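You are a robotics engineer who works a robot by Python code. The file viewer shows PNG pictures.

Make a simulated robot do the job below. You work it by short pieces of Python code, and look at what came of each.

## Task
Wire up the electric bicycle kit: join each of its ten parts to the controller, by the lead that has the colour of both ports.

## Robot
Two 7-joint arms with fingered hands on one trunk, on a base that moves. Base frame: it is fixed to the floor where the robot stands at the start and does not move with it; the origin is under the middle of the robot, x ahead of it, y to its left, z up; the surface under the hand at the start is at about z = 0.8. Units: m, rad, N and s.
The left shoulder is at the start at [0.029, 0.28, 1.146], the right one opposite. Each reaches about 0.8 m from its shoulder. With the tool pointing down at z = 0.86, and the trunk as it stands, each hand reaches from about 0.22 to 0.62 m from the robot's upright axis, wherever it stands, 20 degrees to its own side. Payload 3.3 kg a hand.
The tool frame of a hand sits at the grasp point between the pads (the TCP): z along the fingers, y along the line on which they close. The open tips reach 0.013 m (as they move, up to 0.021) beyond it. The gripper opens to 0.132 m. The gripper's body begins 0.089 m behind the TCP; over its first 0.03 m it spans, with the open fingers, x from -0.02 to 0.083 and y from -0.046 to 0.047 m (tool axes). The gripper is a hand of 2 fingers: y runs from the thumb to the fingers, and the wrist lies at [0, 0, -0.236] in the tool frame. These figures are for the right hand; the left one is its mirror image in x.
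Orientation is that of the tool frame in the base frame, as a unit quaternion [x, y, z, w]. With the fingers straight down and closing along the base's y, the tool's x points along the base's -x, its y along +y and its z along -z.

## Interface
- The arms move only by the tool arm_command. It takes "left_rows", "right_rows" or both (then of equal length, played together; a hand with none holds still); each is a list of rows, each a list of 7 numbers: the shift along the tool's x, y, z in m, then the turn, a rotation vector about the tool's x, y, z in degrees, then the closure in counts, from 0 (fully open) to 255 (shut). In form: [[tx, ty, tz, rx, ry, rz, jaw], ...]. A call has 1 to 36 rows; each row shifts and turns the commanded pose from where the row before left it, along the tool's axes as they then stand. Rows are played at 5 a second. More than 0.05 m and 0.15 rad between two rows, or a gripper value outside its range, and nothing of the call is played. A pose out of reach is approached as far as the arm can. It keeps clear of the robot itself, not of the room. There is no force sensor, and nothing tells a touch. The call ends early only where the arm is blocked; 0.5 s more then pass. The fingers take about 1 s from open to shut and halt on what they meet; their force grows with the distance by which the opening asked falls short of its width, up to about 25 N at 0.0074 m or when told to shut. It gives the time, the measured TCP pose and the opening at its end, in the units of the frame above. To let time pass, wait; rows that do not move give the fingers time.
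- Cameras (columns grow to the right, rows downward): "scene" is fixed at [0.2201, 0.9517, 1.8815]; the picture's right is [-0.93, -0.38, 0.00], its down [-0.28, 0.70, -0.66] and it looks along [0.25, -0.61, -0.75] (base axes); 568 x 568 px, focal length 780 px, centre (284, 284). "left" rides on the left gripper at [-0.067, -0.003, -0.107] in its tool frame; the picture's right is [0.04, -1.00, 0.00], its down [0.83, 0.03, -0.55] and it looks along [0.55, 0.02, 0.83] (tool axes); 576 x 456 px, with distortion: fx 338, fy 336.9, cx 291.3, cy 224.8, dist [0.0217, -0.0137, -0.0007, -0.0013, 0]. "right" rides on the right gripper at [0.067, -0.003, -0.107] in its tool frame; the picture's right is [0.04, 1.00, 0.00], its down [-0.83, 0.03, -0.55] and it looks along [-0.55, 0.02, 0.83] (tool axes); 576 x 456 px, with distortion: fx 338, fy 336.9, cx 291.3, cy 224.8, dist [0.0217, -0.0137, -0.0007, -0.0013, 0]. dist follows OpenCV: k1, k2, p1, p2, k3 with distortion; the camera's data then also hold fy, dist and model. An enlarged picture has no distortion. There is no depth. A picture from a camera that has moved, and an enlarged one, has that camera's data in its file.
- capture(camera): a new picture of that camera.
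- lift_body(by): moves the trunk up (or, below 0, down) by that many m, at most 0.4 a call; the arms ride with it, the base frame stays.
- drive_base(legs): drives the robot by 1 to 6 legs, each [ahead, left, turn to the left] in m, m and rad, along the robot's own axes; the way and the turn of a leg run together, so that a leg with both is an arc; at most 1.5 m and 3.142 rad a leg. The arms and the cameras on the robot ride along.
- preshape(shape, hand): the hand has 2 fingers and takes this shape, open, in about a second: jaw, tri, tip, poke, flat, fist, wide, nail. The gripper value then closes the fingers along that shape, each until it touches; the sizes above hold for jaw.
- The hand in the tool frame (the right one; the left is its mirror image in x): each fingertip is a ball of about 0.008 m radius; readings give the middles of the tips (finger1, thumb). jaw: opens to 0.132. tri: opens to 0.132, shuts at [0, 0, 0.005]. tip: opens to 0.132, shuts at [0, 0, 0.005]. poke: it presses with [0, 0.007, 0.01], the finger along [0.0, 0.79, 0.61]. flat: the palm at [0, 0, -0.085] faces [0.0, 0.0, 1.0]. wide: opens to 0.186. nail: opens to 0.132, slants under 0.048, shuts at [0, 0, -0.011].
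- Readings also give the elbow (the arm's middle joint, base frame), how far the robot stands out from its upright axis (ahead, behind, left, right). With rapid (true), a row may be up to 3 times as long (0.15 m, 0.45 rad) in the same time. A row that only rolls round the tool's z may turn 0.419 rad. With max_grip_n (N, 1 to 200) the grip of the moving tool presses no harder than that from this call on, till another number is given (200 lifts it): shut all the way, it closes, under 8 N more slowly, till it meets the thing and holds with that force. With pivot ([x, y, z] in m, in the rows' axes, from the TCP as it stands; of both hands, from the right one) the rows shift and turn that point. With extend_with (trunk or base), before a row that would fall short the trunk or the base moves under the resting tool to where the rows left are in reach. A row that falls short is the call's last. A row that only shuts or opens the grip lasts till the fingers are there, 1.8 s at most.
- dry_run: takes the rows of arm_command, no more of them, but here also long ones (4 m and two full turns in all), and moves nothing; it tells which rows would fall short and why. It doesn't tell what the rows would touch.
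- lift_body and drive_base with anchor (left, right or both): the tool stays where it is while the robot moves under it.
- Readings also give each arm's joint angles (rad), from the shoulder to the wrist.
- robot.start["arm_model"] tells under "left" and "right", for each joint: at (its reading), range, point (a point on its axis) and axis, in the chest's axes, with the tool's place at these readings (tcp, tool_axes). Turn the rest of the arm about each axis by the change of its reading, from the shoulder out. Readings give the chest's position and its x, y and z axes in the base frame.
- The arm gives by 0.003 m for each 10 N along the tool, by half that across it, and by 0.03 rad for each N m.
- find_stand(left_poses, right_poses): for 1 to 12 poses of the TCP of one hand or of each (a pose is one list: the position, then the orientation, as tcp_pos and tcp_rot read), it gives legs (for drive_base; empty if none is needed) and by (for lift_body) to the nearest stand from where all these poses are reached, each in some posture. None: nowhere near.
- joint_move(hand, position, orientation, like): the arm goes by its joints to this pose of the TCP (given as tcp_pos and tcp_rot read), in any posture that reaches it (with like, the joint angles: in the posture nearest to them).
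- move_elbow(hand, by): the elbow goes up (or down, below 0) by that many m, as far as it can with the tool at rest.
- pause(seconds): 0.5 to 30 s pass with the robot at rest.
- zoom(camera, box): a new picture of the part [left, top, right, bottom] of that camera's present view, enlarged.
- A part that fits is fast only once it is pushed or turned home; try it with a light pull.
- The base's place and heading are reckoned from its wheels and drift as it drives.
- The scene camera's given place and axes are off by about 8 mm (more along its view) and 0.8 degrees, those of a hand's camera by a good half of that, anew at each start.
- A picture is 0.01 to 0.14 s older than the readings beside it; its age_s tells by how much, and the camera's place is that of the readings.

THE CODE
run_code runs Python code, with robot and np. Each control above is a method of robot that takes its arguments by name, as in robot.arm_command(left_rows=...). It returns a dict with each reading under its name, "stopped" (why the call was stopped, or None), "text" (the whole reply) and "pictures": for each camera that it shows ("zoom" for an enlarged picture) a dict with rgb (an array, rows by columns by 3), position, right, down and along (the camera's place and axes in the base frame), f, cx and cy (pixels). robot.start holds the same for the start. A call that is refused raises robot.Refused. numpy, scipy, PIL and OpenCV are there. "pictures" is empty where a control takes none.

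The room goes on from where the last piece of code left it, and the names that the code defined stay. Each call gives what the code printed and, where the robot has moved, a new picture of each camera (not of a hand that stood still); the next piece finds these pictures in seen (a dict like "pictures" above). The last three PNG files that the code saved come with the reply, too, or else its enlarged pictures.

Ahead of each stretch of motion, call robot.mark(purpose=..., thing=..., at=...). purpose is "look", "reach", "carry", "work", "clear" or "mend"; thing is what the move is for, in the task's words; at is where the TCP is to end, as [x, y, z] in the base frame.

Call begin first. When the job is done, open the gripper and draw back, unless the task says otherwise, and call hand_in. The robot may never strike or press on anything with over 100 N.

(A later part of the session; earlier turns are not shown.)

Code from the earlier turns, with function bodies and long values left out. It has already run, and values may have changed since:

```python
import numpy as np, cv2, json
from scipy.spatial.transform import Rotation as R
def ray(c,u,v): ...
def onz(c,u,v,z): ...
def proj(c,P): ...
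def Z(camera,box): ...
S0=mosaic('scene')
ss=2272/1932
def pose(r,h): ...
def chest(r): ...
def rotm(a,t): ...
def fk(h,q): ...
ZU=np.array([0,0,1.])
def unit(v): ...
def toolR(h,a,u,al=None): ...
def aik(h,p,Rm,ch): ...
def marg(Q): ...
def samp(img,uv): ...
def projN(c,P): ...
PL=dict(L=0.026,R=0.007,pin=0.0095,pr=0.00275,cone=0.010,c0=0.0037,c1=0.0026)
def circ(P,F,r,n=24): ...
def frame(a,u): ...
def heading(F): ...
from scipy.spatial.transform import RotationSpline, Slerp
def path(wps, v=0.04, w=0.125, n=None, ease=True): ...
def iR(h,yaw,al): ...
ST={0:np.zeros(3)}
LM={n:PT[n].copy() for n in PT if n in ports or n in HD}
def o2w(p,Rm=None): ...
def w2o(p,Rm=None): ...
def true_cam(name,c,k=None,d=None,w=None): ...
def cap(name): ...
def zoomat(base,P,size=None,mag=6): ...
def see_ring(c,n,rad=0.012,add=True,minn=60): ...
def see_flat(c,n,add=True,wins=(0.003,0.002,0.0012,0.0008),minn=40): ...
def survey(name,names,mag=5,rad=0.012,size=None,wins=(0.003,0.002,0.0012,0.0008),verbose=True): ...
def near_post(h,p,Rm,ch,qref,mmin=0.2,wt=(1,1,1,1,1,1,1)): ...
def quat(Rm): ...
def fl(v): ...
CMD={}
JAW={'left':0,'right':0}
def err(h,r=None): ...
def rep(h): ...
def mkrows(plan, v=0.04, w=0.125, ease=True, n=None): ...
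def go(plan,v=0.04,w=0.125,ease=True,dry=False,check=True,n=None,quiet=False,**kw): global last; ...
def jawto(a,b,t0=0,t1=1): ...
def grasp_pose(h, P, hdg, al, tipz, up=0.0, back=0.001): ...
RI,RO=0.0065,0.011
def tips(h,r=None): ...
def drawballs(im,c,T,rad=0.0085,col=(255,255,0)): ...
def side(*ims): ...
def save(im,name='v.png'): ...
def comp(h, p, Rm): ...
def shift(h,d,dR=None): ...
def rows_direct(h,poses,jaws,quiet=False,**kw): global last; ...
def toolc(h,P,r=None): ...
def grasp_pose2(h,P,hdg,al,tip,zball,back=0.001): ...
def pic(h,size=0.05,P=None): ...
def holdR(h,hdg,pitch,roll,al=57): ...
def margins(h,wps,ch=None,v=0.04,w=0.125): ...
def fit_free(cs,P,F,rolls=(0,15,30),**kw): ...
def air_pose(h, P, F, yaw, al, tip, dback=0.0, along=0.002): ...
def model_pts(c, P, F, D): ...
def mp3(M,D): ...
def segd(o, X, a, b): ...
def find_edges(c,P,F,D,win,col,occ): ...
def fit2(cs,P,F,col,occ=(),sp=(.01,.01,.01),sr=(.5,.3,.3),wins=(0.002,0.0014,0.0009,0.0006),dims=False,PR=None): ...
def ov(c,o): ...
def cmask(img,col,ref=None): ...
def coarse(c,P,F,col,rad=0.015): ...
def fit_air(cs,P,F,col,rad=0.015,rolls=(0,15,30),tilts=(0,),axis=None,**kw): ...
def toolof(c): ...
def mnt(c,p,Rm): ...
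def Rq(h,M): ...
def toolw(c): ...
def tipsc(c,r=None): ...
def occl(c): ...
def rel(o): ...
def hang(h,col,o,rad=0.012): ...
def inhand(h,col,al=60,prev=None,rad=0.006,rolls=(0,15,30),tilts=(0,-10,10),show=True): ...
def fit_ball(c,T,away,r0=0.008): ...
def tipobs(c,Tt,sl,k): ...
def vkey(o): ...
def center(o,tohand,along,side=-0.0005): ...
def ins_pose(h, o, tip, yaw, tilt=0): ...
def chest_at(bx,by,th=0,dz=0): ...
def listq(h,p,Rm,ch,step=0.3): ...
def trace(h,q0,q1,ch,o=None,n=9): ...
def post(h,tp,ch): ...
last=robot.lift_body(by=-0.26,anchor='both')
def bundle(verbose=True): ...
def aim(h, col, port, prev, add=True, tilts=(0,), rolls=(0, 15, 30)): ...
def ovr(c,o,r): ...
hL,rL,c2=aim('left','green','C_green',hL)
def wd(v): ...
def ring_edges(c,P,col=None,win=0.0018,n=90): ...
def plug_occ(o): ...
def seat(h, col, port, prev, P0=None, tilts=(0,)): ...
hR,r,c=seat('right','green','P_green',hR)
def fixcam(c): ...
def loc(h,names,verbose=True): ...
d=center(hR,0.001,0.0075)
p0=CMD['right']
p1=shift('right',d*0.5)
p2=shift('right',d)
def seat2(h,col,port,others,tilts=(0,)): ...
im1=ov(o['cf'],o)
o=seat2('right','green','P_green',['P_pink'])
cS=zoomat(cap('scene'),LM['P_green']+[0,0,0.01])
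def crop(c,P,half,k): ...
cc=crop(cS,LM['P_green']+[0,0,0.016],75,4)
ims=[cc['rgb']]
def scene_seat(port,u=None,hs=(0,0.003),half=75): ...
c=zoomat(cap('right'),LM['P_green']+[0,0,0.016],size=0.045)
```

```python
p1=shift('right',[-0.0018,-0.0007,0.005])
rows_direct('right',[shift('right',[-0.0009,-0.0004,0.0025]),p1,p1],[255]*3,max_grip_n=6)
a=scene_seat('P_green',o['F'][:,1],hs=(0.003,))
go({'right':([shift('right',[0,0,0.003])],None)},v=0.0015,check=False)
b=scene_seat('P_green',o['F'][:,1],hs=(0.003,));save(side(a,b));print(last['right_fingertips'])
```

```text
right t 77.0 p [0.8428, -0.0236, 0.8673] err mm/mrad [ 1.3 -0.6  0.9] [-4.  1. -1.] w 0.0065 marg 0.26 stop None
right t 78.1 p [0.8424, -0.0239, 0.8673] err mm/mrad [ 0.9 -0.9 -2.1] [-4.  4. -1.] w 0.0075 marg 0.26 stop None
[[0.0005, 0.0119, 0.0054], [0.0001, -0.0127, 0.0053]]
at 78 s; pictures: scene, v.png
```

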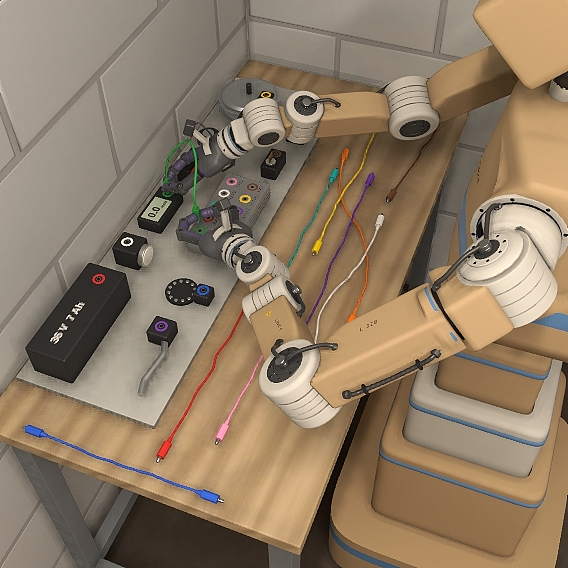

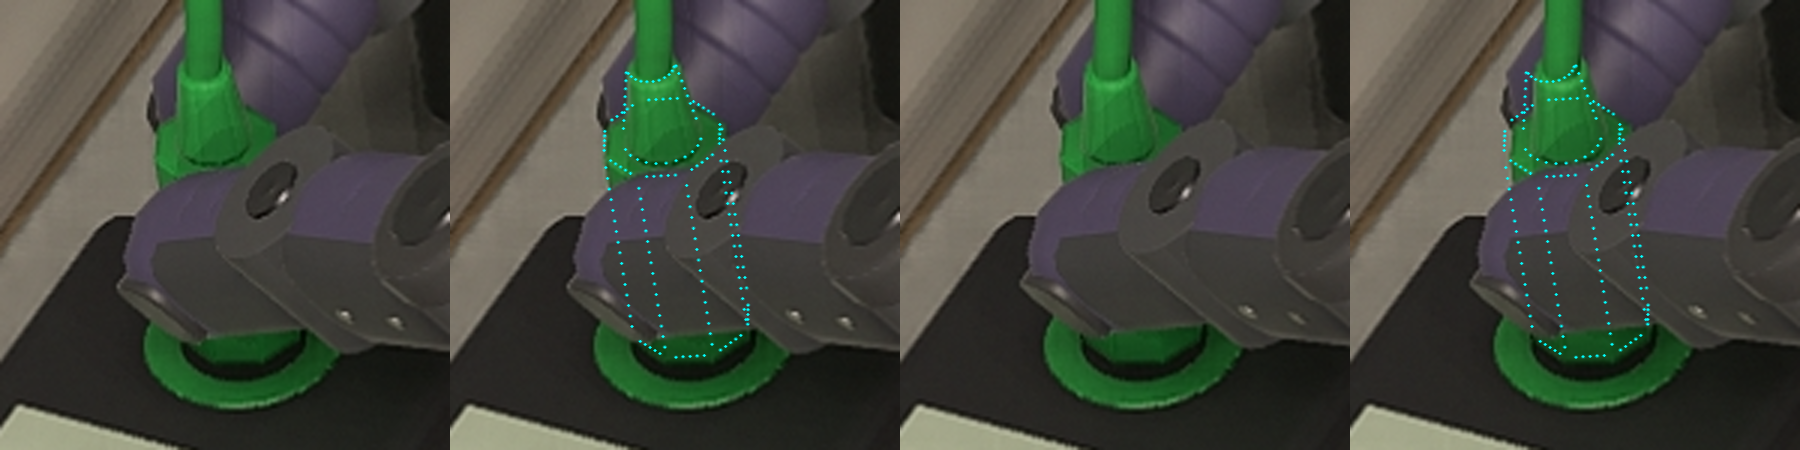

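```python
robot.mark(purpose='clear',thing='green plug at the display',at=fl(CMD['right'][0]+[-0.06,-0.04,0.05]))
p0=shift('right',[0.0005,0,-0.002]);zt=CMD['right'][1][:,2]
rows_direct('right',[p0,p0]+path([p0,(p0[0]-zt*0.025,p0[1]),(p0[0]-zt*0.07+[0,-0.025,0.005],p0[1])],v=0.02),[218,212]+[212]*len(path([p0,(p0[0]-zt*0.025,p0[1]),(p0[0]-zt*0.07+[0,-0.025,0.005],p0[1])],v=0.02)))
hL,rL,c2=aim('left','green','C_green',hL)
robot.mark(purpose='work',thing='green plug into the controller',at=fl(CMD['left'][0]-[0,0,0.03]))
hgt=(rL['face']-rL['P'])[2];dxy=wd([rL['d'][0],rL['d'][1],0])
go({'left':([shift('left',dxy+[0,0,-0.008]),shift('left',dxy+[0,0,-(hgt-0.0115)])],None)},v=0.008,check=False)
hL,r,c=seat('left','green','C_green',hL)
cRs=zoomat(cap('right'),LM['C_green']+[0,0,0.01]);cP=zoomat(cap('left'),LM['P_green']+[0,0,0.015])
save(side(ovr(c,hL,r),cP['rgb'],cRs['rgb'] if cRs else c['rgb'][:,:5]))
```

```text
right t 80.9 p [0.7906, -0.0684, 0.9137] err mm/mrad [ 0.9 -1.3 -1.1] [-4.  2. -1.] w 0.0219 marg 0.37 stop None
left along 0.4 tohand -7.1 side -1.8 mm; alpha 76.3 sidetilt -0.9 roll 4.1; n 78/112 rms 0.12
  port C_green n 177 rms 0.04 map off [-1.2  0.9 -1.2] pin->hole [ -2.1   0.4 -22.6] face height 30.1 tilt [ 0.2 -0.2]
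left t 82.1 p [0.7397, 0.0569, 0.8735] err mm/mrad [-0.5 -1.7 -2.5] [-0.  1. -4.] w 0.0046 marg 0.42 stop None
left along 1.5 tohand -8.3 side -1.7 mm; alpha 77.6 sidetilt -0.5 roll 5.2; n 74/112 rms 0.13
  ring n 93 rms 0.03 face-ring [ 0.6 -1.6  9.5] face-map [-1.  -0.6  8.6] tilt [-0.8  0.8]
at 82 s; pictures: scene, right, left, v.png
```

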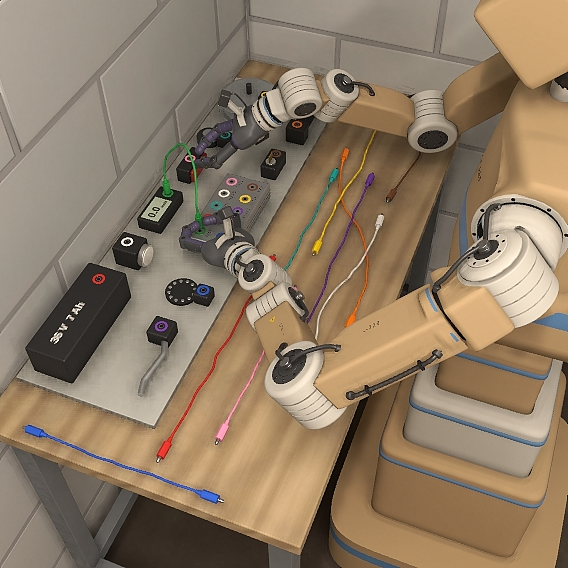

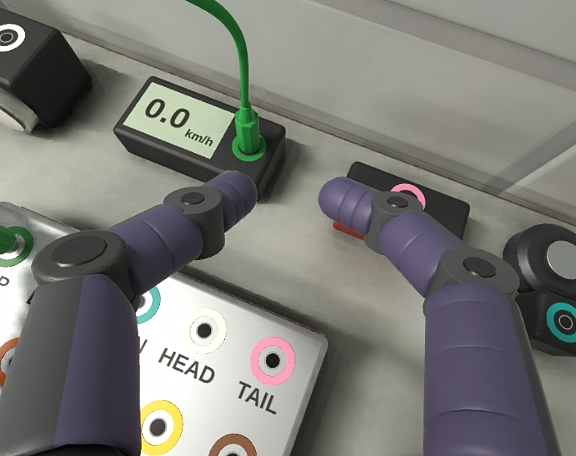

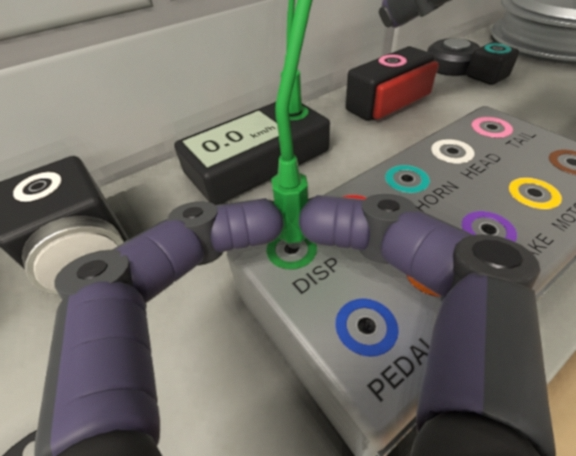

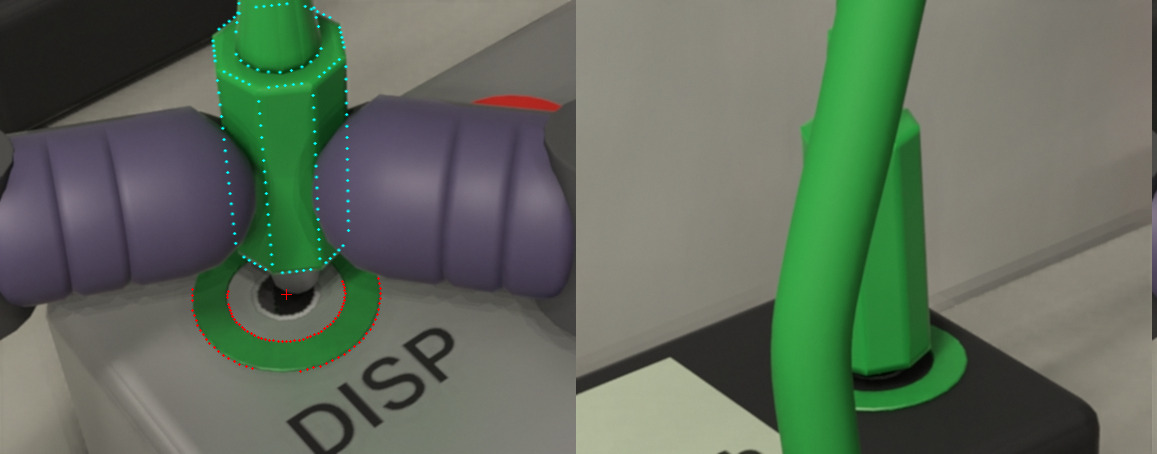

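```python
def hand_occ(c):
    # rough capsules of a hand's fingers and body, from that hand's picture
    h=c['name'];p,Rm=toolw(c);T=tipsc(c);nail=last[h+'_shape']=='nail';oc=occl(c)
    for (a,b,r),sg in zip(list(oc),(1,-1)):
        k1=a+(b-a)*0.8;k2=p+Rm@[0,sg*(0.05 if nail else 0.043)+(a-p)@Rm[:,1]*0.3-sg*0.004,-0.045 if nail else -0.038];k3=p+Rm@[0,sg*0.035,-0.088]
        oc+=[(k1,k2,0.0115),(k2,k3,0.013)]
    return oc+[(p+Rm@[0,0,-0.11],p+Rm@[0,0,-0.24],0.048)]
def two_view(h,col,o,port,r):
    # shift this view by the port's map error, then fit with the scene picture too
    d=LM[port]-r['P'];c1=dict(o['c']);c1['p']=c1['p']+d;cs=zoomat(cap('scene'),o['P']+d)
    oc=[(a+d,b+d,rr) for a,b,rr in hand_occ(o['c'])]
    n=fit2([c1,cs],o['P']+d,o['F'],col,occ=oc,wins=(0.0014,0.0009,0.0006));a=n['F'][:,0];face=n['P']+a*PL['L']/2
    print('  two views: face-port',((face-LM[port])*1e3).round(1),'tip',((face+a*0.0075-LM[port])*1e3).round(1),'scene edges',len(n['Es'][1]),'moved',((n['P']-o['P']-d)*1e3).round(1));n['cs']=cs;n['d']=LM[port]-face-a*0.0075;n['h']=(face-LM[port])[2];return n
n=two_view('left','green',hL,'C_green',r)
cc=crop(n['cs'],n['P'],90,3);save(side(cc['rgb'],ov(cc,n)))
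```

```text
two views: face-port [ 0.6 -1.6  9.3] tip [ 0.4 -1.5  1.9] scene edges 110 moved [ 0.1 -0.1 -0.2]
at 82 s; pictures: v.png
```

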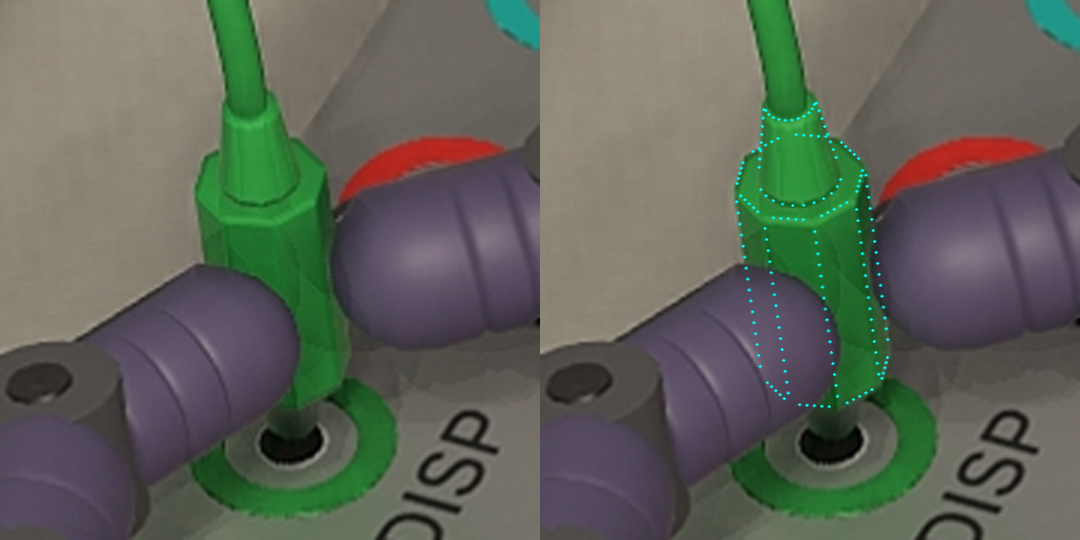

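```python
dxy=wd([n['d'][0],n['d'][1]*0.9,0])
go({'left':([shift('left',dxy),shift('left',dxy+[0,0,-0.004]),shift('left',dxy+[0.0003,-0.0002,-0.0088])],None)},v=0.0025,check=False)
def depth(h,col,port,prev):
    o,r,c=seat(h,col,port,prev)
    if r is None or r['n']<40: r=dict(P=LM[port],E=np.zeros((0,3)))
    n=two_view(h,col,o,port,r);return o,n
hL,n=depth('left','green','C_green',hL);im1=ov(hL['c'],hL);cc=crop(n['cs'],n['P'],75,3);im2=ov(cc,n)
save(side(im1,im2,cc['rgb']))
```

```text
left t 83.9 p [0.74, 0.0598, 0.8676] err mm/mrad [-0.1  0.   0.4] [ 0.  1. -1.] w 0.0045 marg 0.43 stop None
left along -4.6 tohand -7.5 side -2.0 mm; alpha 76.2 sidetilt -1.7 roll -1.4; n 74/100 rms 0.11
  ring n 62 rms 0.05 face-ring [-55.6  37.   84.3] face-map [-1.8  1.   7.9] tilt [-0.3 -0.9]
  two views: face-port [-55.6  37.   84.2] tip [-55.6  36.9  76.7] scene edges 0 moved [ 0. -0. -0.]
at 84 s; pictures: scene, left, v.png
```

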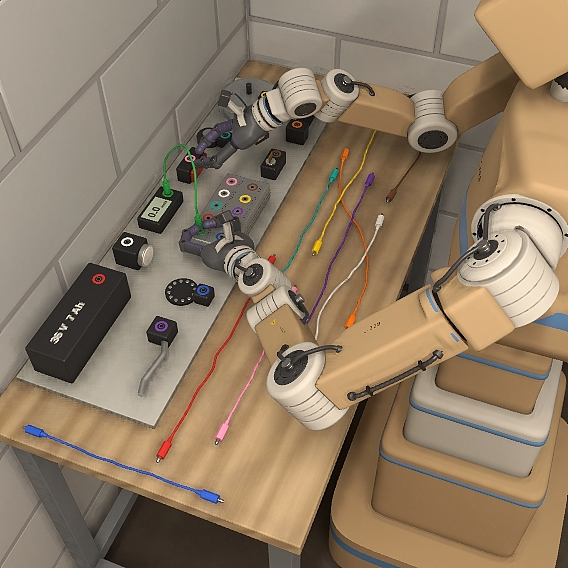

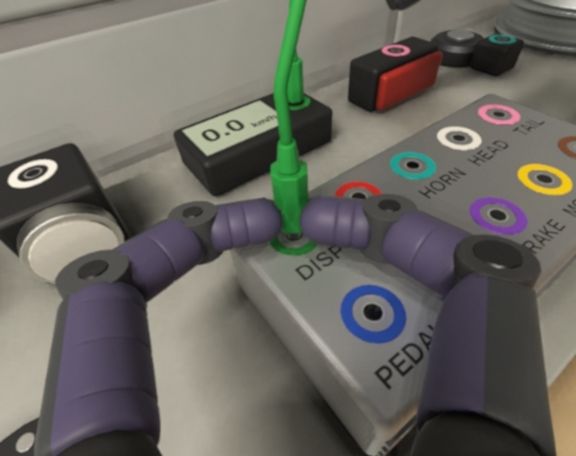

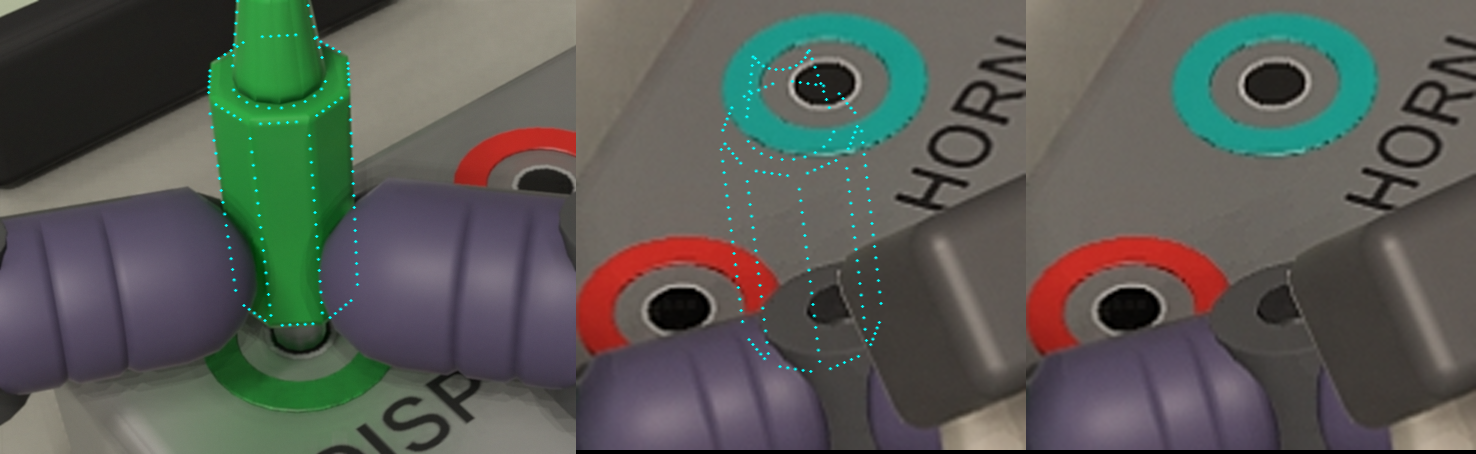

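```python
robot.mark(purpose='mend',thing='green plug into the controller',at=fl(CMD['left'][0]))
d=center(hL,0.0,0.006,side=-0.0012);print(d)
p0=CMD['left'];p1=shift('left',d*[0.3,0.3,0.6]);p2=shift('left',d)
rows_direct('left',[p0,p0,p1,p2,p2],[222]*5)
dl=loc('left',['C_blue','C_teal','C_purple','C_white'])
def standing(h,col,port,hgt,dl,rad=0.008,scene=True):
    P=LM[port]+[0,0,PL['L']/2+hgt];c=fixcam(zoomat(cap(h),P,size=0.05));p,Rm=toolw(c);dl=np.zeros(3) if dl is None else dl
    oc=[(a+dl,b+dl,rr) for a,b,rr in hand_occ(c)];F=frame(-ZU,-Rm[:,2]);cs=[c]
    if scene: cs.append(zoomat(cap('scene'),P))
    o=fit_air(cs,P,F,col,rad=0,rolls=(0,15,30),occ=oc,sp=(.002,.002,.004))
    face=o['P']+o['F'][:,0]*PL['L']/2;o['face']=face-LM[port];o['Pw']=o['P'].copy();o['c']=c;raw=dict(o);raw['P']=o['P']-dl;o['raw']=raw
    print('  face-port',(o['face']*1e3).round(1),'tilt',np.degrees(o['F'][:2,0]).round(1),[len(E) for E in o['Es']],rel(raw))
    ims=[ov(c,o)]
    if scene: ims.append(ov(crop(cs[1],P,75,3),o))
    o['im']=side(*ims);return o
o=standing('left','green','C_green',0.007,dl);save(o['im'])
```

```text
[ 0.00561786 -0.00487736  0.01066552]
left t 86.6 p [0.7451, 0.0548, 0.877] err mm/mrad [-0.6 -0.1 -0.8] [ 1.  3. -1.] w 0.0165 marg 0.41 stop None
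left view shift [ 1.2 -0.6  0.2] {'C_blue': [-0.1, 0.3, 0.2], 'C_teal': [0.1, -0.3, -0.3], 'C_white': [0.2, -0.4, -0.3]}
Traceback (most recent call last):
  File "code75", line 17, in <module>
    o=standing('left','green','C_green',0.007,dl);save(o['im'])
  File "code75", line 11, in standing
    o=fit_air(cs,P,F,col,rad=0,rolls=(0,15,30),occ=oc,sp=(.002,.002,.004))
  File "code45", line 30, in fit_air
    return max([o for o in rs_ if o],key=lambda o:o['score'])
ValueError: max() iterable argument is empty
at 87 s; pictures: scene, left, 556_zoom.png, 558_zoom.png, 560_zoom.png
```

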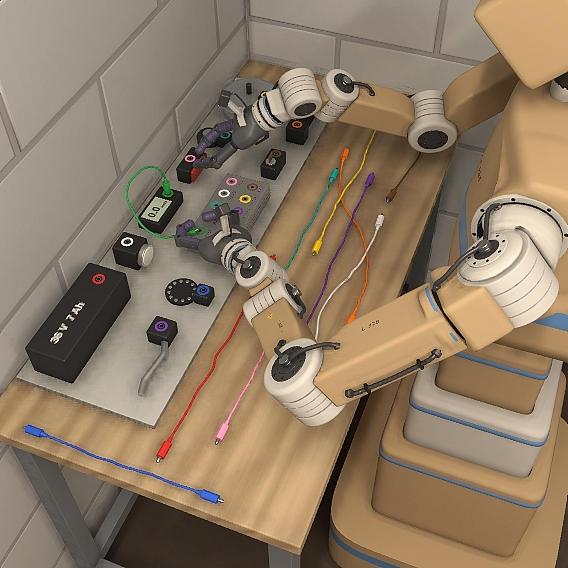

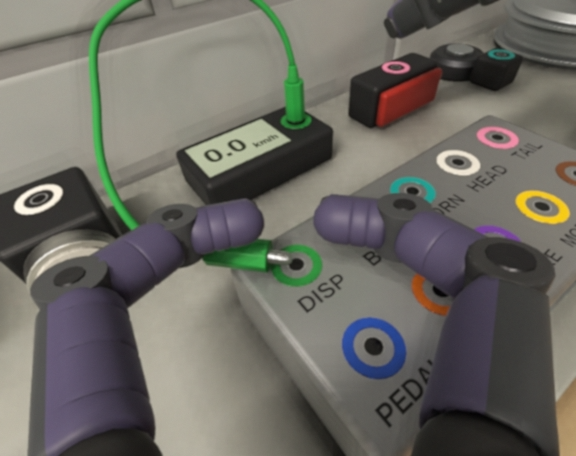

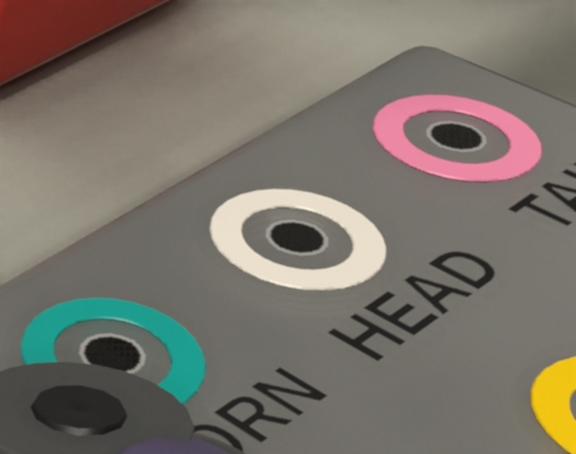

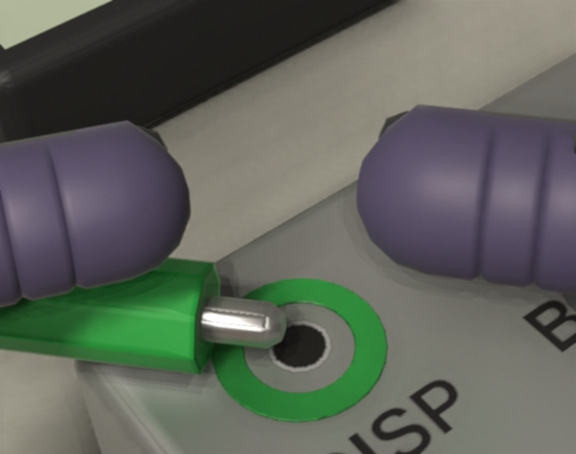

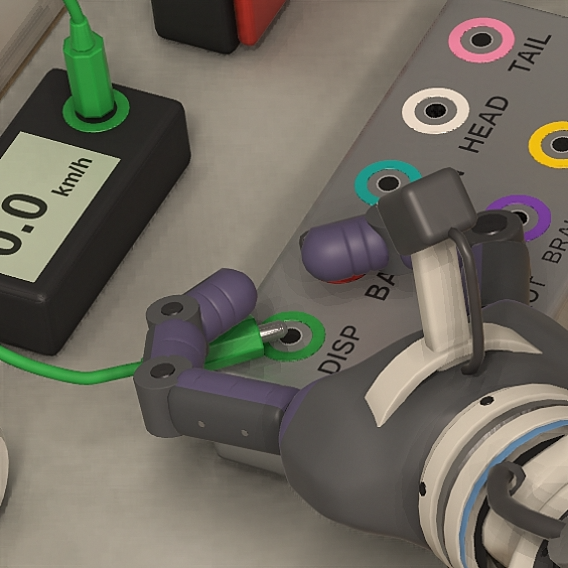

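```python
bL=fixcam(cap('left'));P0=onz(bL,238,256,0.858);print(P0)
c1=fixcam(zoomat(cap('left'),P0,size=0.06));c2=zoomat(cap('scene'),P0)
tipP=onz(bL,291,258,0.858);a=unit(tipP-P0);print(np.degrees(np.arctan2(a[1],a[0])));P0=tipP-a*0.0228
oc=[(x+dl,y+dl,rr) for x,y,rr in hand_occ(c1)]
oT=fit_air([c1,c2],P0,frame(a,ZU),'green',rad=0,occ=oc,sp=(.004,.004,.003));print(oT['P'].round(4),oT['F'].round(3),heading(oT['F']),oT['n'],oT['N'])
cc=crop(c2,P0,110,2.5)
save(side(ov(c1,oT),ov(cc,oT)))
S1=true_cam('scene',S0)
for n,uv in dict(backleft=(633,803),frontleft=(785,850),backright=(772,590),frontright=(915,626)).items(): print(n,onz(S1,uv[0]*ss,uv[1]*ss,0.851).round(4))
```

```text
[0.75352023 0.07700479 0.858     ]
-131.23158891773582
[0.755  0.0758 0.8578] [[-0.726 -0.177 -0.664]
 [-0.687  0.184  0.703]
 [-0.002  0.967 -0.256]] -136.5895102058821 80 110
backleft [0.7574 0.0797 0.851 ]
frontleft [0.6666 0.082  0.851 ]
backright [ 0.7583 -0.1053  0.851 ]
frontright [ 0.6688 -0.1064  0.851 ]
at 87 s; pictures: v.png
```

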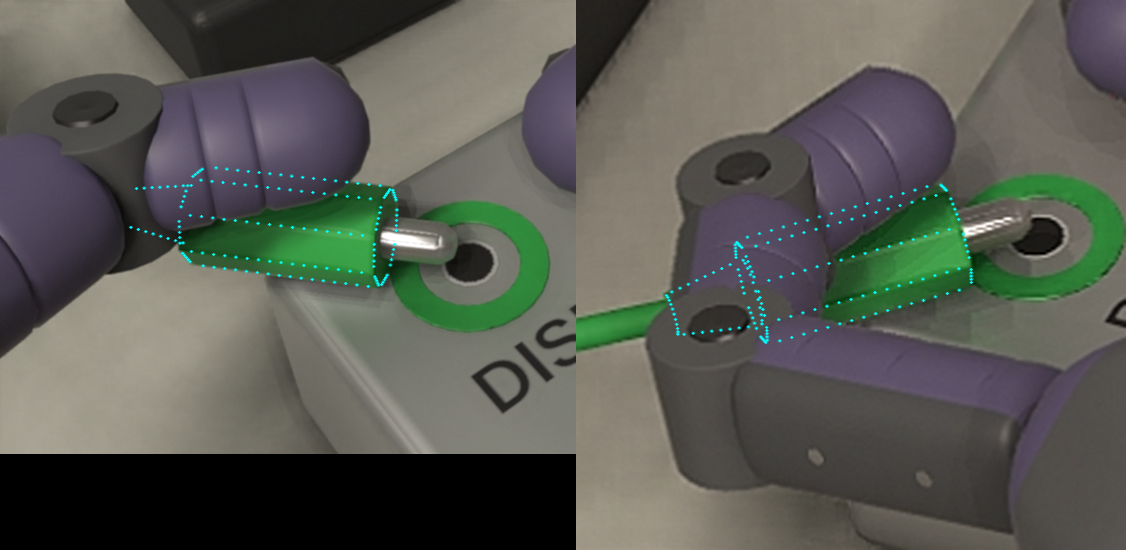

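```python
aT=oT['F'][:,0];hT=unit(np.cross(ZU,aT))*-1;print(hT)
def gT(al,phi,along=0.008,back=0,P=None,a=None):
    a=aT if a is None else a;P=oT['P'] if P is None else P;h_=-unit(np.cross(ZU,a));u=np.cos(np.radians(phi))*ZU+np.sin(np.radians(phi))*h_;Rm=toolR('left',a,u,np.radians(al))
    return w2o(P-a*along-Rm@np.array([0,-0.0005,0.005+back]),Rm)
for bx in(0.164,0.205):
  ch=chest_at(bx,-0.003,0,0.03)
  for al,phi in((68,30),(62,35),(75,25),(70,20),(65,45),(80,15)): print(bx,al,phi,post('left',gT(al,phi),ch))
```

```text
[-0.68722052  0.72644887 -0.        ]
0.164 68 30 out of reach
0.164 62 35 out of reach
0.164 75 25 out of reach
0.164 70 20 out of reach
0.164 65 45 out of reach
0.164 80 15 out of reach
0.205 68 30 0.21 [ 1.67  0.16 -2.35  0.81 -0.24  0.84 -1.19] elbow [0.52 0.3  1.17]
0.205 62 35 0.20 [ 1.12 -0.2   0.79  0.55 -0.48 -1.62  2.43] elbow [0.49 0.24 1.06]
0.205 75 25 0.21 [ 1.75  0.12 -2.35  0.9  -0.4   0.71 -1.18] elbow [0.52 0.29 1.19]
0.205 70 20 0.19 [ 1.18 -0.21  0.46  0.49 -0.4  -1.61  2.66] elbow [0.5  0.23 1.08]
0.205 65 45 0.22 [ 1.04 -0.15  0.89  0.57 -1.04 -1.5   2.79] elbow [0.48 0.26 1.03]
0.205 80 15 0.17 [ 1.7  -0.12 -2.39  0.56 -0.72  0.87 -1.3 ] elbow [0.52 0.22 1.18]
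at 87 s; pictures: none, as the robot has not moved
```

```python
for b,dz in(((0.215,-0.01,0),0.03),((0.215,-0.01,0),0.08),((0.21,-0.03,-0.14),0.06),((0.21,-0.03,-0.14),0.12)):
  ch=chest_at(*b,dz)
  for al,phi in((68,30),(62,35),(75,30)):
    Q,E=aik('left',*gT(al,phi),ch);k=(Q[:,6]>0)&(Q[:,5]<0) if len(Q) else []
    if np.any(k): i=np.where(k,marg(Q),-1).argmax();print(b,dz,al,phi,'%.2f'%marg(Q[i]),Q[i].round(2))
    else: print(b,dz,al,phi,'none')
bS=cap('scene');bL=fixcam(cap('left'));bR=cap('right')
cS=true_cam('scene',Z('scene',[105,145,225,265]))
save(side(bL['rgb'],bR['rgb'],cS['rgb']))
```

```text
(0.215, -0.01, 0) 0.03 68 30 0.16 [ 1.06 -0.24  0.73  0.72 -0.84 -1.69  2.84]
(0.215, -0.01, 0) 0.03 62 35 0.26 [ 1.12 -0.13  0.81  0.46 -0.84 -1.59  2.75]
(0.215, -0.01, 0) 0.03 75 30 0.12 [ 1.68 -0.29  2.25  0.72  1.29 -0.03  0.19]
(0.215, -0.01, 0) 0.08 68 30 0.24 [ 1.01 -0.16  0.6   0.54 -0.72 -1.48  2.73]
(0.215, -0.01, 0) 0.08 62 35 0.28 [ 1.07 -0.12  0.75  0.37 -0.48 -1.46  2.38]
(0.215, -0.01, 0) 0.08 75 30 0.18 [ 1.52 -0.22  2.25  0.52  1.21 -0.03  0.25]
(0.21, -0.03, -0.14) 0.06 68 30 0.19 [ 1.02 -0.16  0.38  0.79  1.25 -1.82  1.03]
(0.21, -0.03, -0.14) 0.06 62 35 0.26 [ 1.14 -0.11  0.66  0.57  1.21 -1.71  0.88]
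(0.21, -0.03, -0.14) 0.06 75 30 0.18 [ 0.79 -0.23  0.29  1.23  0.8  -1.83  1.53]
(0.21, -0.03, -0.14) 0.12 68 30 0.30 [ 0.86 -0.09  0.8   0.76 -0.84 -1.57  2.7 ]
(0.21, -0.03, -0.14) 0.12 62 35 0.42 [ 0.92  0.02  0.88  0.49 -0.8  -1.49  2.56]
(0.21, -0.03, -0.14) 0.12 75 30 0.25 [ 1.5  -0.16  2.23  0.84  1.21 -0.19  0.02]
at 87 s; pictures: v.png
```

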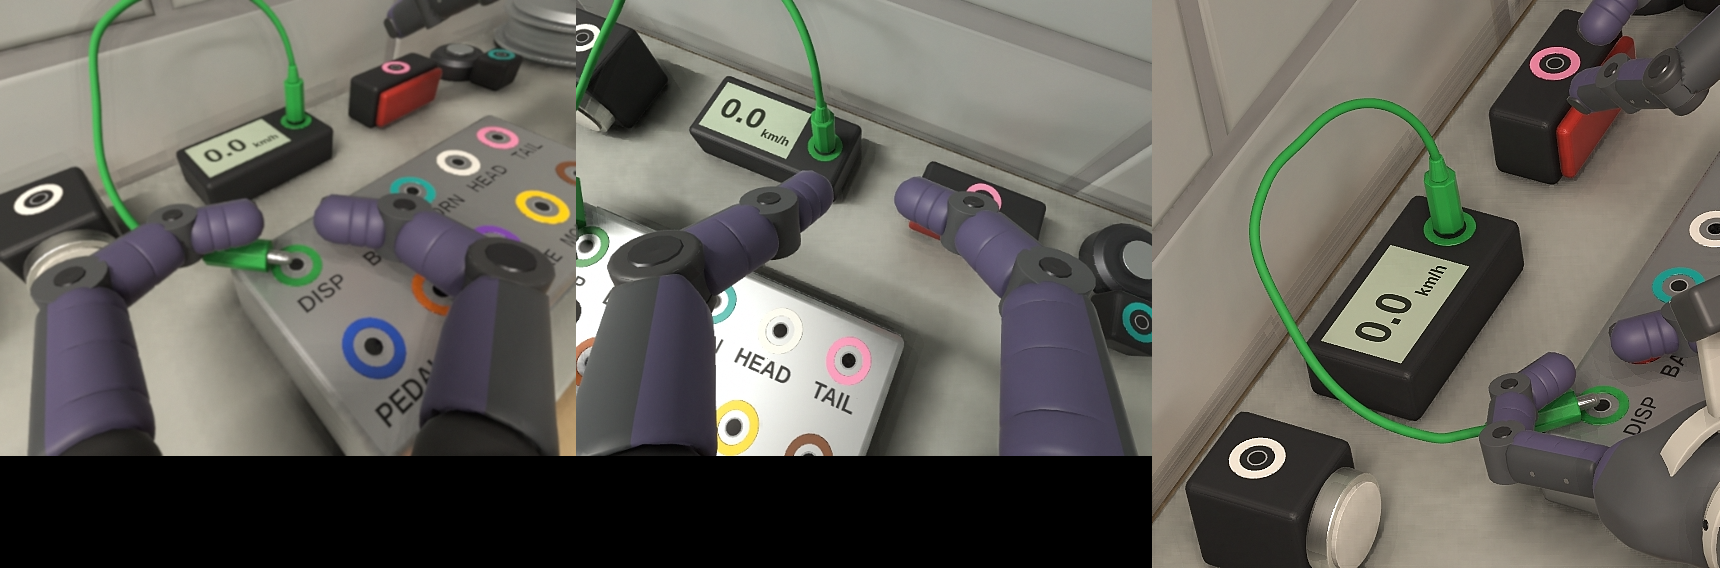

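```python
mS=cmask(cS['rgb'],'green')
prev=None
for uv in[(128,222),(112,198),(102,170),(97,130),(95,90),(95,50),(104,22),(130,3),(262,2),(282,30),(292,62)]:
    d=ray(bL,*uv);t=np.arange(0.08,0.32,0.0005);X=bL['p']+t[:,None]*d;v=np.nan_to_num(samp(np.dstack([mS]*3),projN(cS,X))[:,0])>0.5
    segs=np.split(np.where(v)[0],np.where(np.diff(np.where(v)[0])>1)[0]+1);print(uv,[X[int(s_.mean())].round(3).tolist() for s_ in segs if len(s_)>2])
```

```text
(128, 222) [[0.798, 0.107, 0.862]]
(112, 198) [[0.813, 0.107, 0.866]]
(102, 170) [[0.827, 0.105, 0.872]]
(97, 130) [[0.844, 0.098, 0.882]]
(95, 90) [[0.858, 0.09, 0.894]]
(95, 50) [[0.869, 0.081, 0.908]]
(104, 22) [[0.874, 0.071, 0.917]]
(130, 3) [[0.781, 0.078, 0.942], [0.792, 0.075, 0.94], [0.876, 0.055, 0.921]]
(262, 2) [[0.848, -0.004, 0.916]]
(282, 30) [[0.862, -0.025, 0.894]]
(292, 62) [[0.849, -0.022, 0.88], [0.912, -0.066, 0.85]]
at 87 s; pictures: none, as the robot has not moved
```

```python
robot.mark(purpose='mend',thing='green plug',at=fl(gT(62,35)[0]))
pl,Rl=CMD['left'];pr,Rr=CMD['right']
go({'left':([(pl+[-0.003,0.002,0.025],Rl),(np.array([0.675,0.185,0.93]),rotm(Rl[:,1],0.0)@Rl)],None),'right':([(pr+[-0.06,-0.01,0.03],Rr),(np.array([0.60,-0.09,0.94]),iR('right',32,55))],None)},v=0.035)
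last=robot.preshape(shape='jaw',hand='left');JAW['left']=0
def resync(r):
    global last
    last=r
def ride(before,after):
    # the hands rode with the chest: carry the commanded poses along
    for h in CMD: CMD[h]=pose(after,h)
b0=last;last=robot.drive_base(legs=[[0.043,-0.015,-0.105]]);print(last['robot x, y, heading'],last['stopped'])
last=robot.lift_body(by=0.08);print(last['text'])
ST[3]=ST[2].copy();CUR=3;ride(b0,last)
```

```text
Traceback (most recent call last):
  File "code80", line 4, in <module>
    go({'left':([(pl+[-0.003,0.002,0.025],Rl),(np.array([0.675,0.185,0.93]),rotm(Rl[:,1],0.0)@Rl)],None),'right':([(pr+[-0.06,-0.01,0.03],Rr),(np.array([0.60,-0.09,0.94]),iR('right',32,55))],None)},v=0.035)
    ~~^^^^^^^^^^^^^^^^^^^^^^^^^^^^^^^^^^^^^^^^^^^^^^^^^^^^^^^^^^^^^^^^^^^^^^^^^^^^^^^^^^^^^^^^^^^^^^^^^^^^^^^^^^^^^^^^^^^^^^^^^^^^^^^^^^^^^^^^^^^^^^^^^^^^^^^^^^^^^^^^^^^^^^^^^^^^^^^^^^^^^^^^^^^^^^^^^^^^^^^^
  File "code27", line 50, in go
    if bad: raise RuntimeError('not run: '+str(bad))
            ^^^^^^^^^^^^^^^^^^^^^^^^^^^^^^^^^^^^^^^^
RuntimeError: not run: ["right hand would fall short: row 5 (row 5: the arm would meet the robot's body; short by 0.012 m and 0.017 rad; another posture of the arm reaches the last pose; with extend_with the robot looks for a place from which the rows are in reach)"]
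at 87 s; pictures: scene
```

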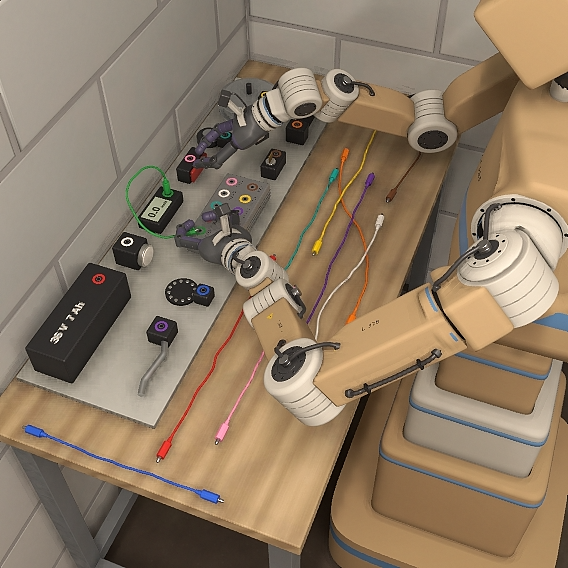

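```python
go({'left':([(pl+[-0.003,0.002,0.025],Rl),(np.array([0.69,0.175,0.925]),Rl)],None),'right':([(pr+[-0.04,-0.005,0.012],Rr),(np.array([0.70,-0.07,0.92]),iR('right',25,58))],None)},v=0.035)
last=robot.preshape(shape='jaw',hand='left');JAW['left']=0
def ride():
    # the hands rode with the chest: take the commanded poses from the readings and the cameras
    for h in CMD:
        p,Rm=pose(last,h);p2,R2=toolof(cap(h));CMD[h]=((p+p2)/2,Slerp([0,1],R.from_matrix([Rm,R2]))(0.5).as_matrix())
last=robot.drive_base(legs=[[0.043,-0.015,-0.105]]);print(last['robot x, y, heading'],last['stopped'])
last=robot.lift_body(by=0.08);print(last['text'])
ST[3]=ST[2].copy();CUR=3;ride()
```

```text
left t 89.0 p [0.6894, 0.1744, 0.9231] err mm/mrad [-0.6 -0.6 -1.9] [-2. -2. -2.] w 0.0165 marg 0.35 stop None
right t 89.0 p [0.7023, -0.0716, 0.9202] err mm/mrad [ 2.3 -1.6  0.2] [-2.  3. -2.] w 0.0219 marg 0.44 stop None
[0.208, -0.0175, -0.101] None
t: 92.8
left_tcp_pos: [0.7475, 0.1019, 1.0019]
left_tcp_rot: [0.28, 0.733, -0.213, 0.582]
left_width: 0.1316
left_shape: jaw
left_fingertips: [[0.0, 0.0741, 0.0059], [0.0002, -0.0752, 0.0051]]
left_joint angles: [0.391, 0.791, -0.684, 1.92, -0.182, -0.302, 2.436]
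left_elbow: [0.3805, 0.439, 1.0625]
right_tcp_pos: [0.7333, -0.1425, 0.999]
right_tcp_rot: [0.864, 0.146, 0.476, -0.08]
right_width: 0.0219
right_shape: jaw
right_fingertips: [[-0.0004, 0.0191, 0.0054], [0.0008, -0.0199, 0.0055]]
right_joint angles: [0.4, 0.038, -0.374, 1.881, -0.457, -1.168, 2.089]
right_elbow: [0.3358, -0.3148, 0.9941]
trunk travel left (down, up): [-0.537, 0.224]
robot x, y, heading: [0.2077, -0.0174, -0.101]
stands out: [0.583, 0.307, 0.552, 0.339]
chest position: [0.2161, -0.0177, 1.2553]
chest axes: [[0.9947, -0.1013, -0.0158], [0.1013, 0.9949, -0.001], [0.0158, -0.0006, 0.9999]]
at 93 s; pictures: scene, right, left
```

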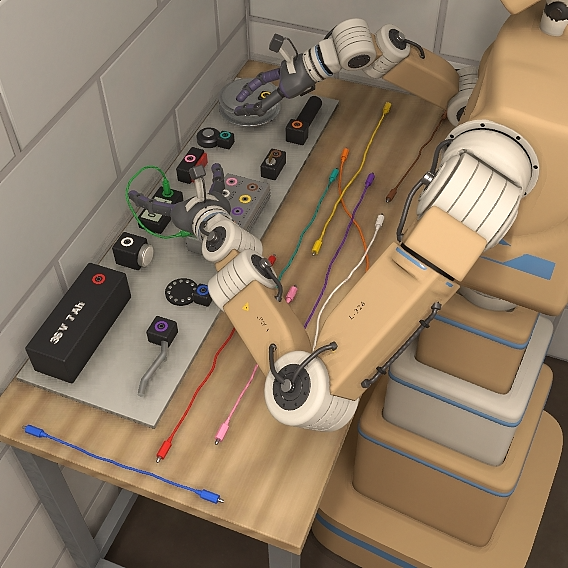

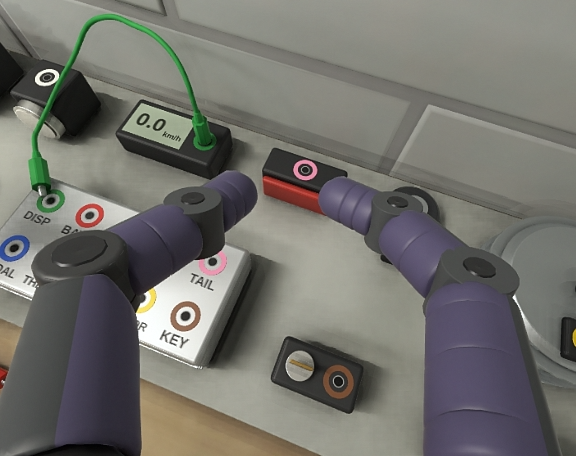

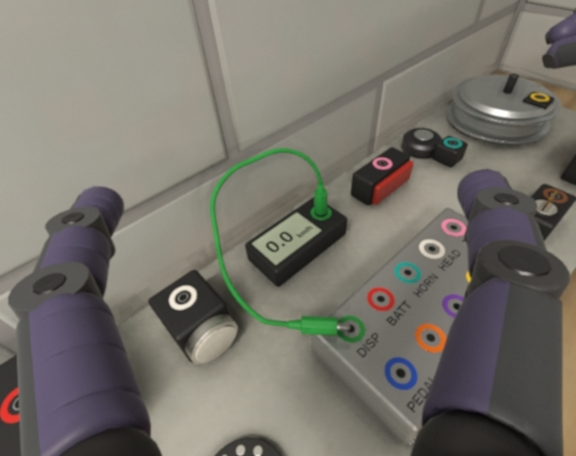

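```python
survey('right',['C_red','C_brown','P_brown','P_pink','P_white'],mag=5,size=0.06,verbose=False)
survey('left',['C_red','C_blue','C_teal','C_white','P_white','P_pink','P_yellow'],mag=5,size=0.06,verbose=False)
bundle(2)
dl=loc('left',['C_red','C_blue','P_white']);dr_=loc('right',['C_red','P_white'])
c1=fixcam(zoomat(cap('left'),oT['P'],size=0.06));c2=fixcam(zoomat(cap('right'),oT['P'],size=0.06))
oT=fit_air([c1,c2],oT['P'],oT['F'],'green',rad=0);print(oT['P'].round(4),oT['F'].round(3),heading(oT['F']),oT['n'],oT['N']);aT=oT['F'][:,0]
save(side(ov(c1,oT),ov(c2,oT)))
ch=chest(last)
for al,phi in((62,35),(65,30),(68,25),(58,35)):
    print(al,phi);listq('left',*gT(al,phi),ch,0.6)
```

```text
cost 41.0 n 199 zp 0.8057 zc 0.8519 ks 0.0020 stance [ 2.2 -0.6 -1.8]
  scene [  5.8  -1.    7.6   6.6  -2.1 -13.1] +- [2.3 1.6 1.5 1.  1.5 1.6]
  right [ 1.1  4.2  5.8 -0.7 -1.6  7.2] +- [0.3 0.3 0.4 1.3 1.2 1.3]
  left [ 0.6  3.7 -3.3  1.  -7.2 -5. ] +- [0.4 0.4 0.4 1.5 1.2 1.3]
 view offsets rms [0.4 0.6 0.5 0.8 0.7 0.7]
left view shift [ 0.7 -0.3 -0.1] {'C_red': [-0.0, -0.1, 0.0], 'C_blue': [-0.1, -0.1, -0.2], 'P_white': [0.1, 0.2, 0.2]}
right view shift [-0.6  0.9 -2.2] {'C_red': [-0.1, -0.2, 0.2], 'P_white': [0.2, 0.3, -0.3]}
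[0.7549 0.0758 0.8581] [[-0.726 -0.607 -0.322]
 [-0.687  0.641  0.341]
 [-0.001  0.469 -0.883]] -136.58247933548927 179 243
62 35
   [ 1.41  0.3  -2.55  0.67  0.32  0.88 -0.99] 0.02 [0.54 0.3  1.18]
   [ 1.37  0.34 -2.16  0.68 -0.28  0.88 -1.5 ] 0.41 [0.54 0.3  1.18]
   [ 0.98  0.03  0.76  0.34 -0.76 -1.39  2.58] 0.31 [0.51 0.26 1.11]
   [ 0.98 -0.19  0.81  0.66  0.36 -1.59  1.57] 0.21 [0.5  0.2  1.11]
65 30
   [ 1.49  0.28 -2.54  0.77  0.12  0.82 -1.05] 0.03 [0.54 0.29 1.2 ]
   [ 1.41  0.3  -2.11  0.69 -0.48  0.81 -1.56] 0.46 [0.54 0.29 1.19]
   [ 1.02  0.06  0.56  0.29 -0.88 -1.29  2.83] 0.17 [0.52 0.27 1.12]
   [ 0.95 -0.21  0.68  0.72  0.4  -1.6   1.65] 0.19 [0.5  0.19 1.1 ]
   [ 0.9  -0.19  0.74  0.76 -0.2  -1.62  2.16] 0.21 [0.49 0.2  1.09]
68 25
   [ 1.54  0.23 -2.56  0.81  0.    0.8  -1.03] 0.00 [0.55 0.28 1.22]
   [ 1.44  0.25 -2.12  0.67 -0.6   0.76 -1.56] 0.45 [0.55 0.28 1.2 ]
   [ 1.04  0.05  0.42  0.31 -0.92 -1.28  2.99] 0.02 [0.52 0.26 1.13]
   [ 0.95 -0.23  0.54  0.74  0.44 -1.6   1.73] 0.18 [0.5  0.18 1.1 ]
   [ 0.89 -0.2   0.61  0.8  -0.16 -1.63  2.24] 0.20 [0.49 0.19 1.09]
58 35
   [ 1.24  0.21 -2.39  0.29  0.28  1.17 -1.03] 0.18 [0.53 0.27 1.14]
   [ 1.04  0.01  0.86  0.29 -0.28 -1.47  2.12] 0.25 [0.52 0.26 1.12]
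at 93 s; pictures: v.png
```

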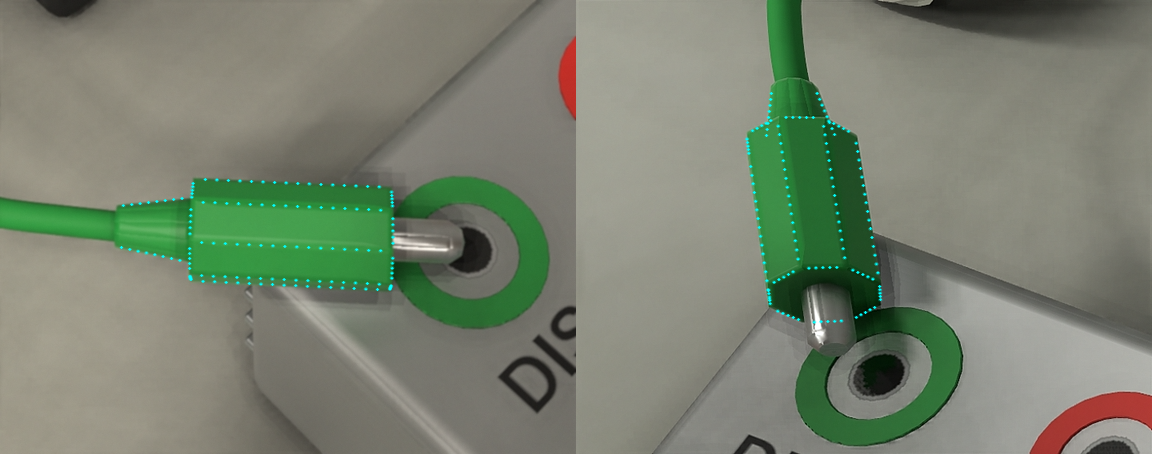

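```python
for al,phi in((64,22),(66,25),(62,28),(62,35)):
    g=gT(al,phi,along=0.007);pre=gT(al,phi,along=0.007,back=0.02);mid=(pre[0]+[-0.005,0.01,0.045],Slerp([0,1],R.from_matrix([CMD['left'][1],pre[1]]))(0.75).as_matrix())
    print(al,phi,margins('left',[mid,pre,g]),end=' ');go({'left':([mid,pre,g],None)},dry=True)
```

```text
64 22 [0.62, 0.61, 0.5, 0.35, 0.19, 0.02, -2, 0.1, 0.14, 0.18, 0.18, 0.18, 0.18, 0.2, 0.2, 0.24, 0.28, 0.27] 18 rows; ['left hand would fall short: row 7, 8, 9, 10, 11, 12, 13, 14, 15, 16 (row 7: joint 5, 7 at its end (1 is at the shoulder); short by 0.004 m and 0.105 rad; another posture of the arm reaches the last pose; with extend_with the robot looks for a place from which the rows are in reach)']
66 25 [0.62, 0.61, 0.52, 0.38, 0.22, 0.06, -2, 0.03, 0.06, 0.07, 0.08, 0.11, 0.14, 0.19, 0.18, -2, 0.26, 0.24] 18 rows; ['left hand would fall short: row 7, 8, 9, 10, 11, 12, 13, 14, 15, 16 (row 7: joint 5, 7 at its end (1 is at the shoulder); short by 0.002 m and 0.07 rad; another posture of the arm reaches the last pose; with extend_with the robot looks for a place from which the rows are in reach)']
62 28 [0.62, 0.62, 0.5, 0.35, 0.21, 0.06, -2, 0.07, 0.11, 0.14, 0.16, 0.16, 0.17, 0.2, 0.21, 0.27, 0.3, 0.28] 18 rows; ['left hand would fall short: row 7, 8, 9, 10, 11, 12, 13, 14, 15, 16 (row 7: joint 5, 7 at its end (1 is at the shoulder); short by 0.002 m and 0.07 rad; another posture of the arm reaches the last pose; with extend_with the robot looks for a place from which the rows are in reach)']
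62 35 [0.62, 0.62, 0.5, 0.34, 0.2, 0.06, -2, 0.06, 0.1, 0.13, 0.15, 0.16, 0.18, 0.2, 0.26, 0.29, 0.28] 17 rows; ['left hand would fall short: row 7, 8, 9, 10, 11, 12, 13, 14, 15 (row 7: joint 5, 7 at its end (1 is at the shoulder); short by 0.003 m and 0.07 rad; another posture of the arm reaches the last pose; with extend_with the robot looks for a place from which the rows are in reach)']
at 93 s; pictures: scene
```

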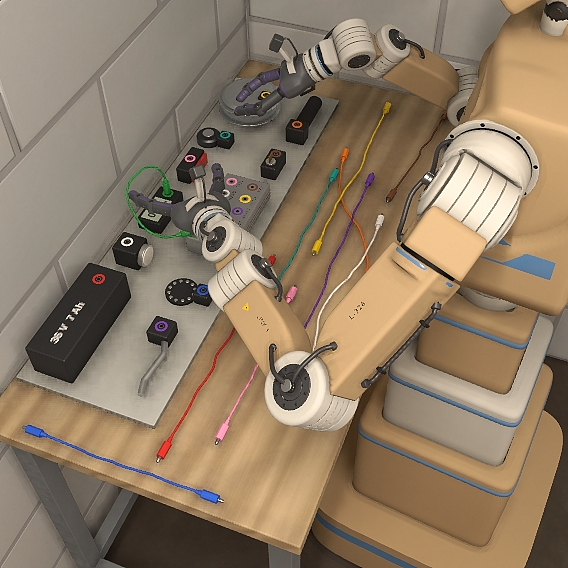

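```python
def jpath(h,target,qref=None,mmin=0.25,n=4,start=None,q0=None,ch=None,verbose=False):
    ch=ch or chest(last);q0=np.array(last[h+'_joint angles']) if q0 is None else q0;start=start or CMD[h]
    q1,m,e=near_post(h,*target,ch,q0 if qref is None else qref,mmin)
    def W(q):
        p,Rm,_,_=fk(h,q);return ch[0]+ch[1]@p,ch[1]@Rm
    a,b=W(q0),W(q1);e0=start[0]-a[0];e1=target[0]-b[0];r0=R.from_matrix(start[1]@a[1].T).as_rotvec();r1=R.from_matrix(target[1]@b[1].T).as_rotvec();out=[]
    for t in np.linspace(0,1,n+1)[1:-1]:
        p,Rm=W(q0+t*(q1-q0));out.append((p+e0+t*(e1-e0),R.from_rotvec(r0+t*(r1-r0)).as_matrix()@Rm))
    if verbose: print(q1.round(2),round(m,2),[w[0].round(3).tolist() for w in out])
    return out+[target]
g=gT(64,22,along=0.007);pre=gT(64,22,along=0.007,back=0.02);up=(pre[0]+[0,0.0,0.02],pre[1])
for qref in([0.95,-0.15,0.6,0.7,-0.2,-1.55,2.2],[0.95,-0.15,0.6,0.7,0.3,-1.55,1.7]):
    wp=jpath('left',up,np.array(qref),mmin=0.15,n=5,verbose=True)
    print(margins('left',wp+[pre,g]));go({'left':(wp+[pre,g],None)},dry=True)
```

```text
[ 1.   -0.15  0.62  0.69 -0.16 -1.73  2.29] 0.25 [[0.874, 0.22, 1.049], [0.918, 0.324, 1.039], [0.904, 0.343, 0.971], [0.851, 0.252, 0.903]]
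[0.64, 0.69, 0.73, 0.78, 0.81, 0.78, 0.73, 0.26, 0.47, 0.72, 0.69, 0.66, 0.64, 0.61, 0.58, 0.54, 0.5, 0.47, 0.42, 0.39, 0.35, 0.33, 0.37, 0.34]
24 rows; ok
[ 1.05 -0.16  0.52  0.63  0.4  -1.71  1.82] 0.24 [[0.883, 0.234, 1.065], [0.925, 0.353, 1.057], [0.907, 0.376, 0.978], [0.852, 0.274, 0.901]]
[0.64, 0.68, 0.72, 0.76, 0.82, 0.84, 0.84, 0.78, 0.35, 0.78, 0.77, 0.75, 0.72, 0.7, 0.67, 0.64, 0.6, 0.55, 0.52, 0.47, 0.43, 0.38, 0.35, 0.33, 0.37, 0.34]
26 rows; ok
at 93 s; pictures: scene
```

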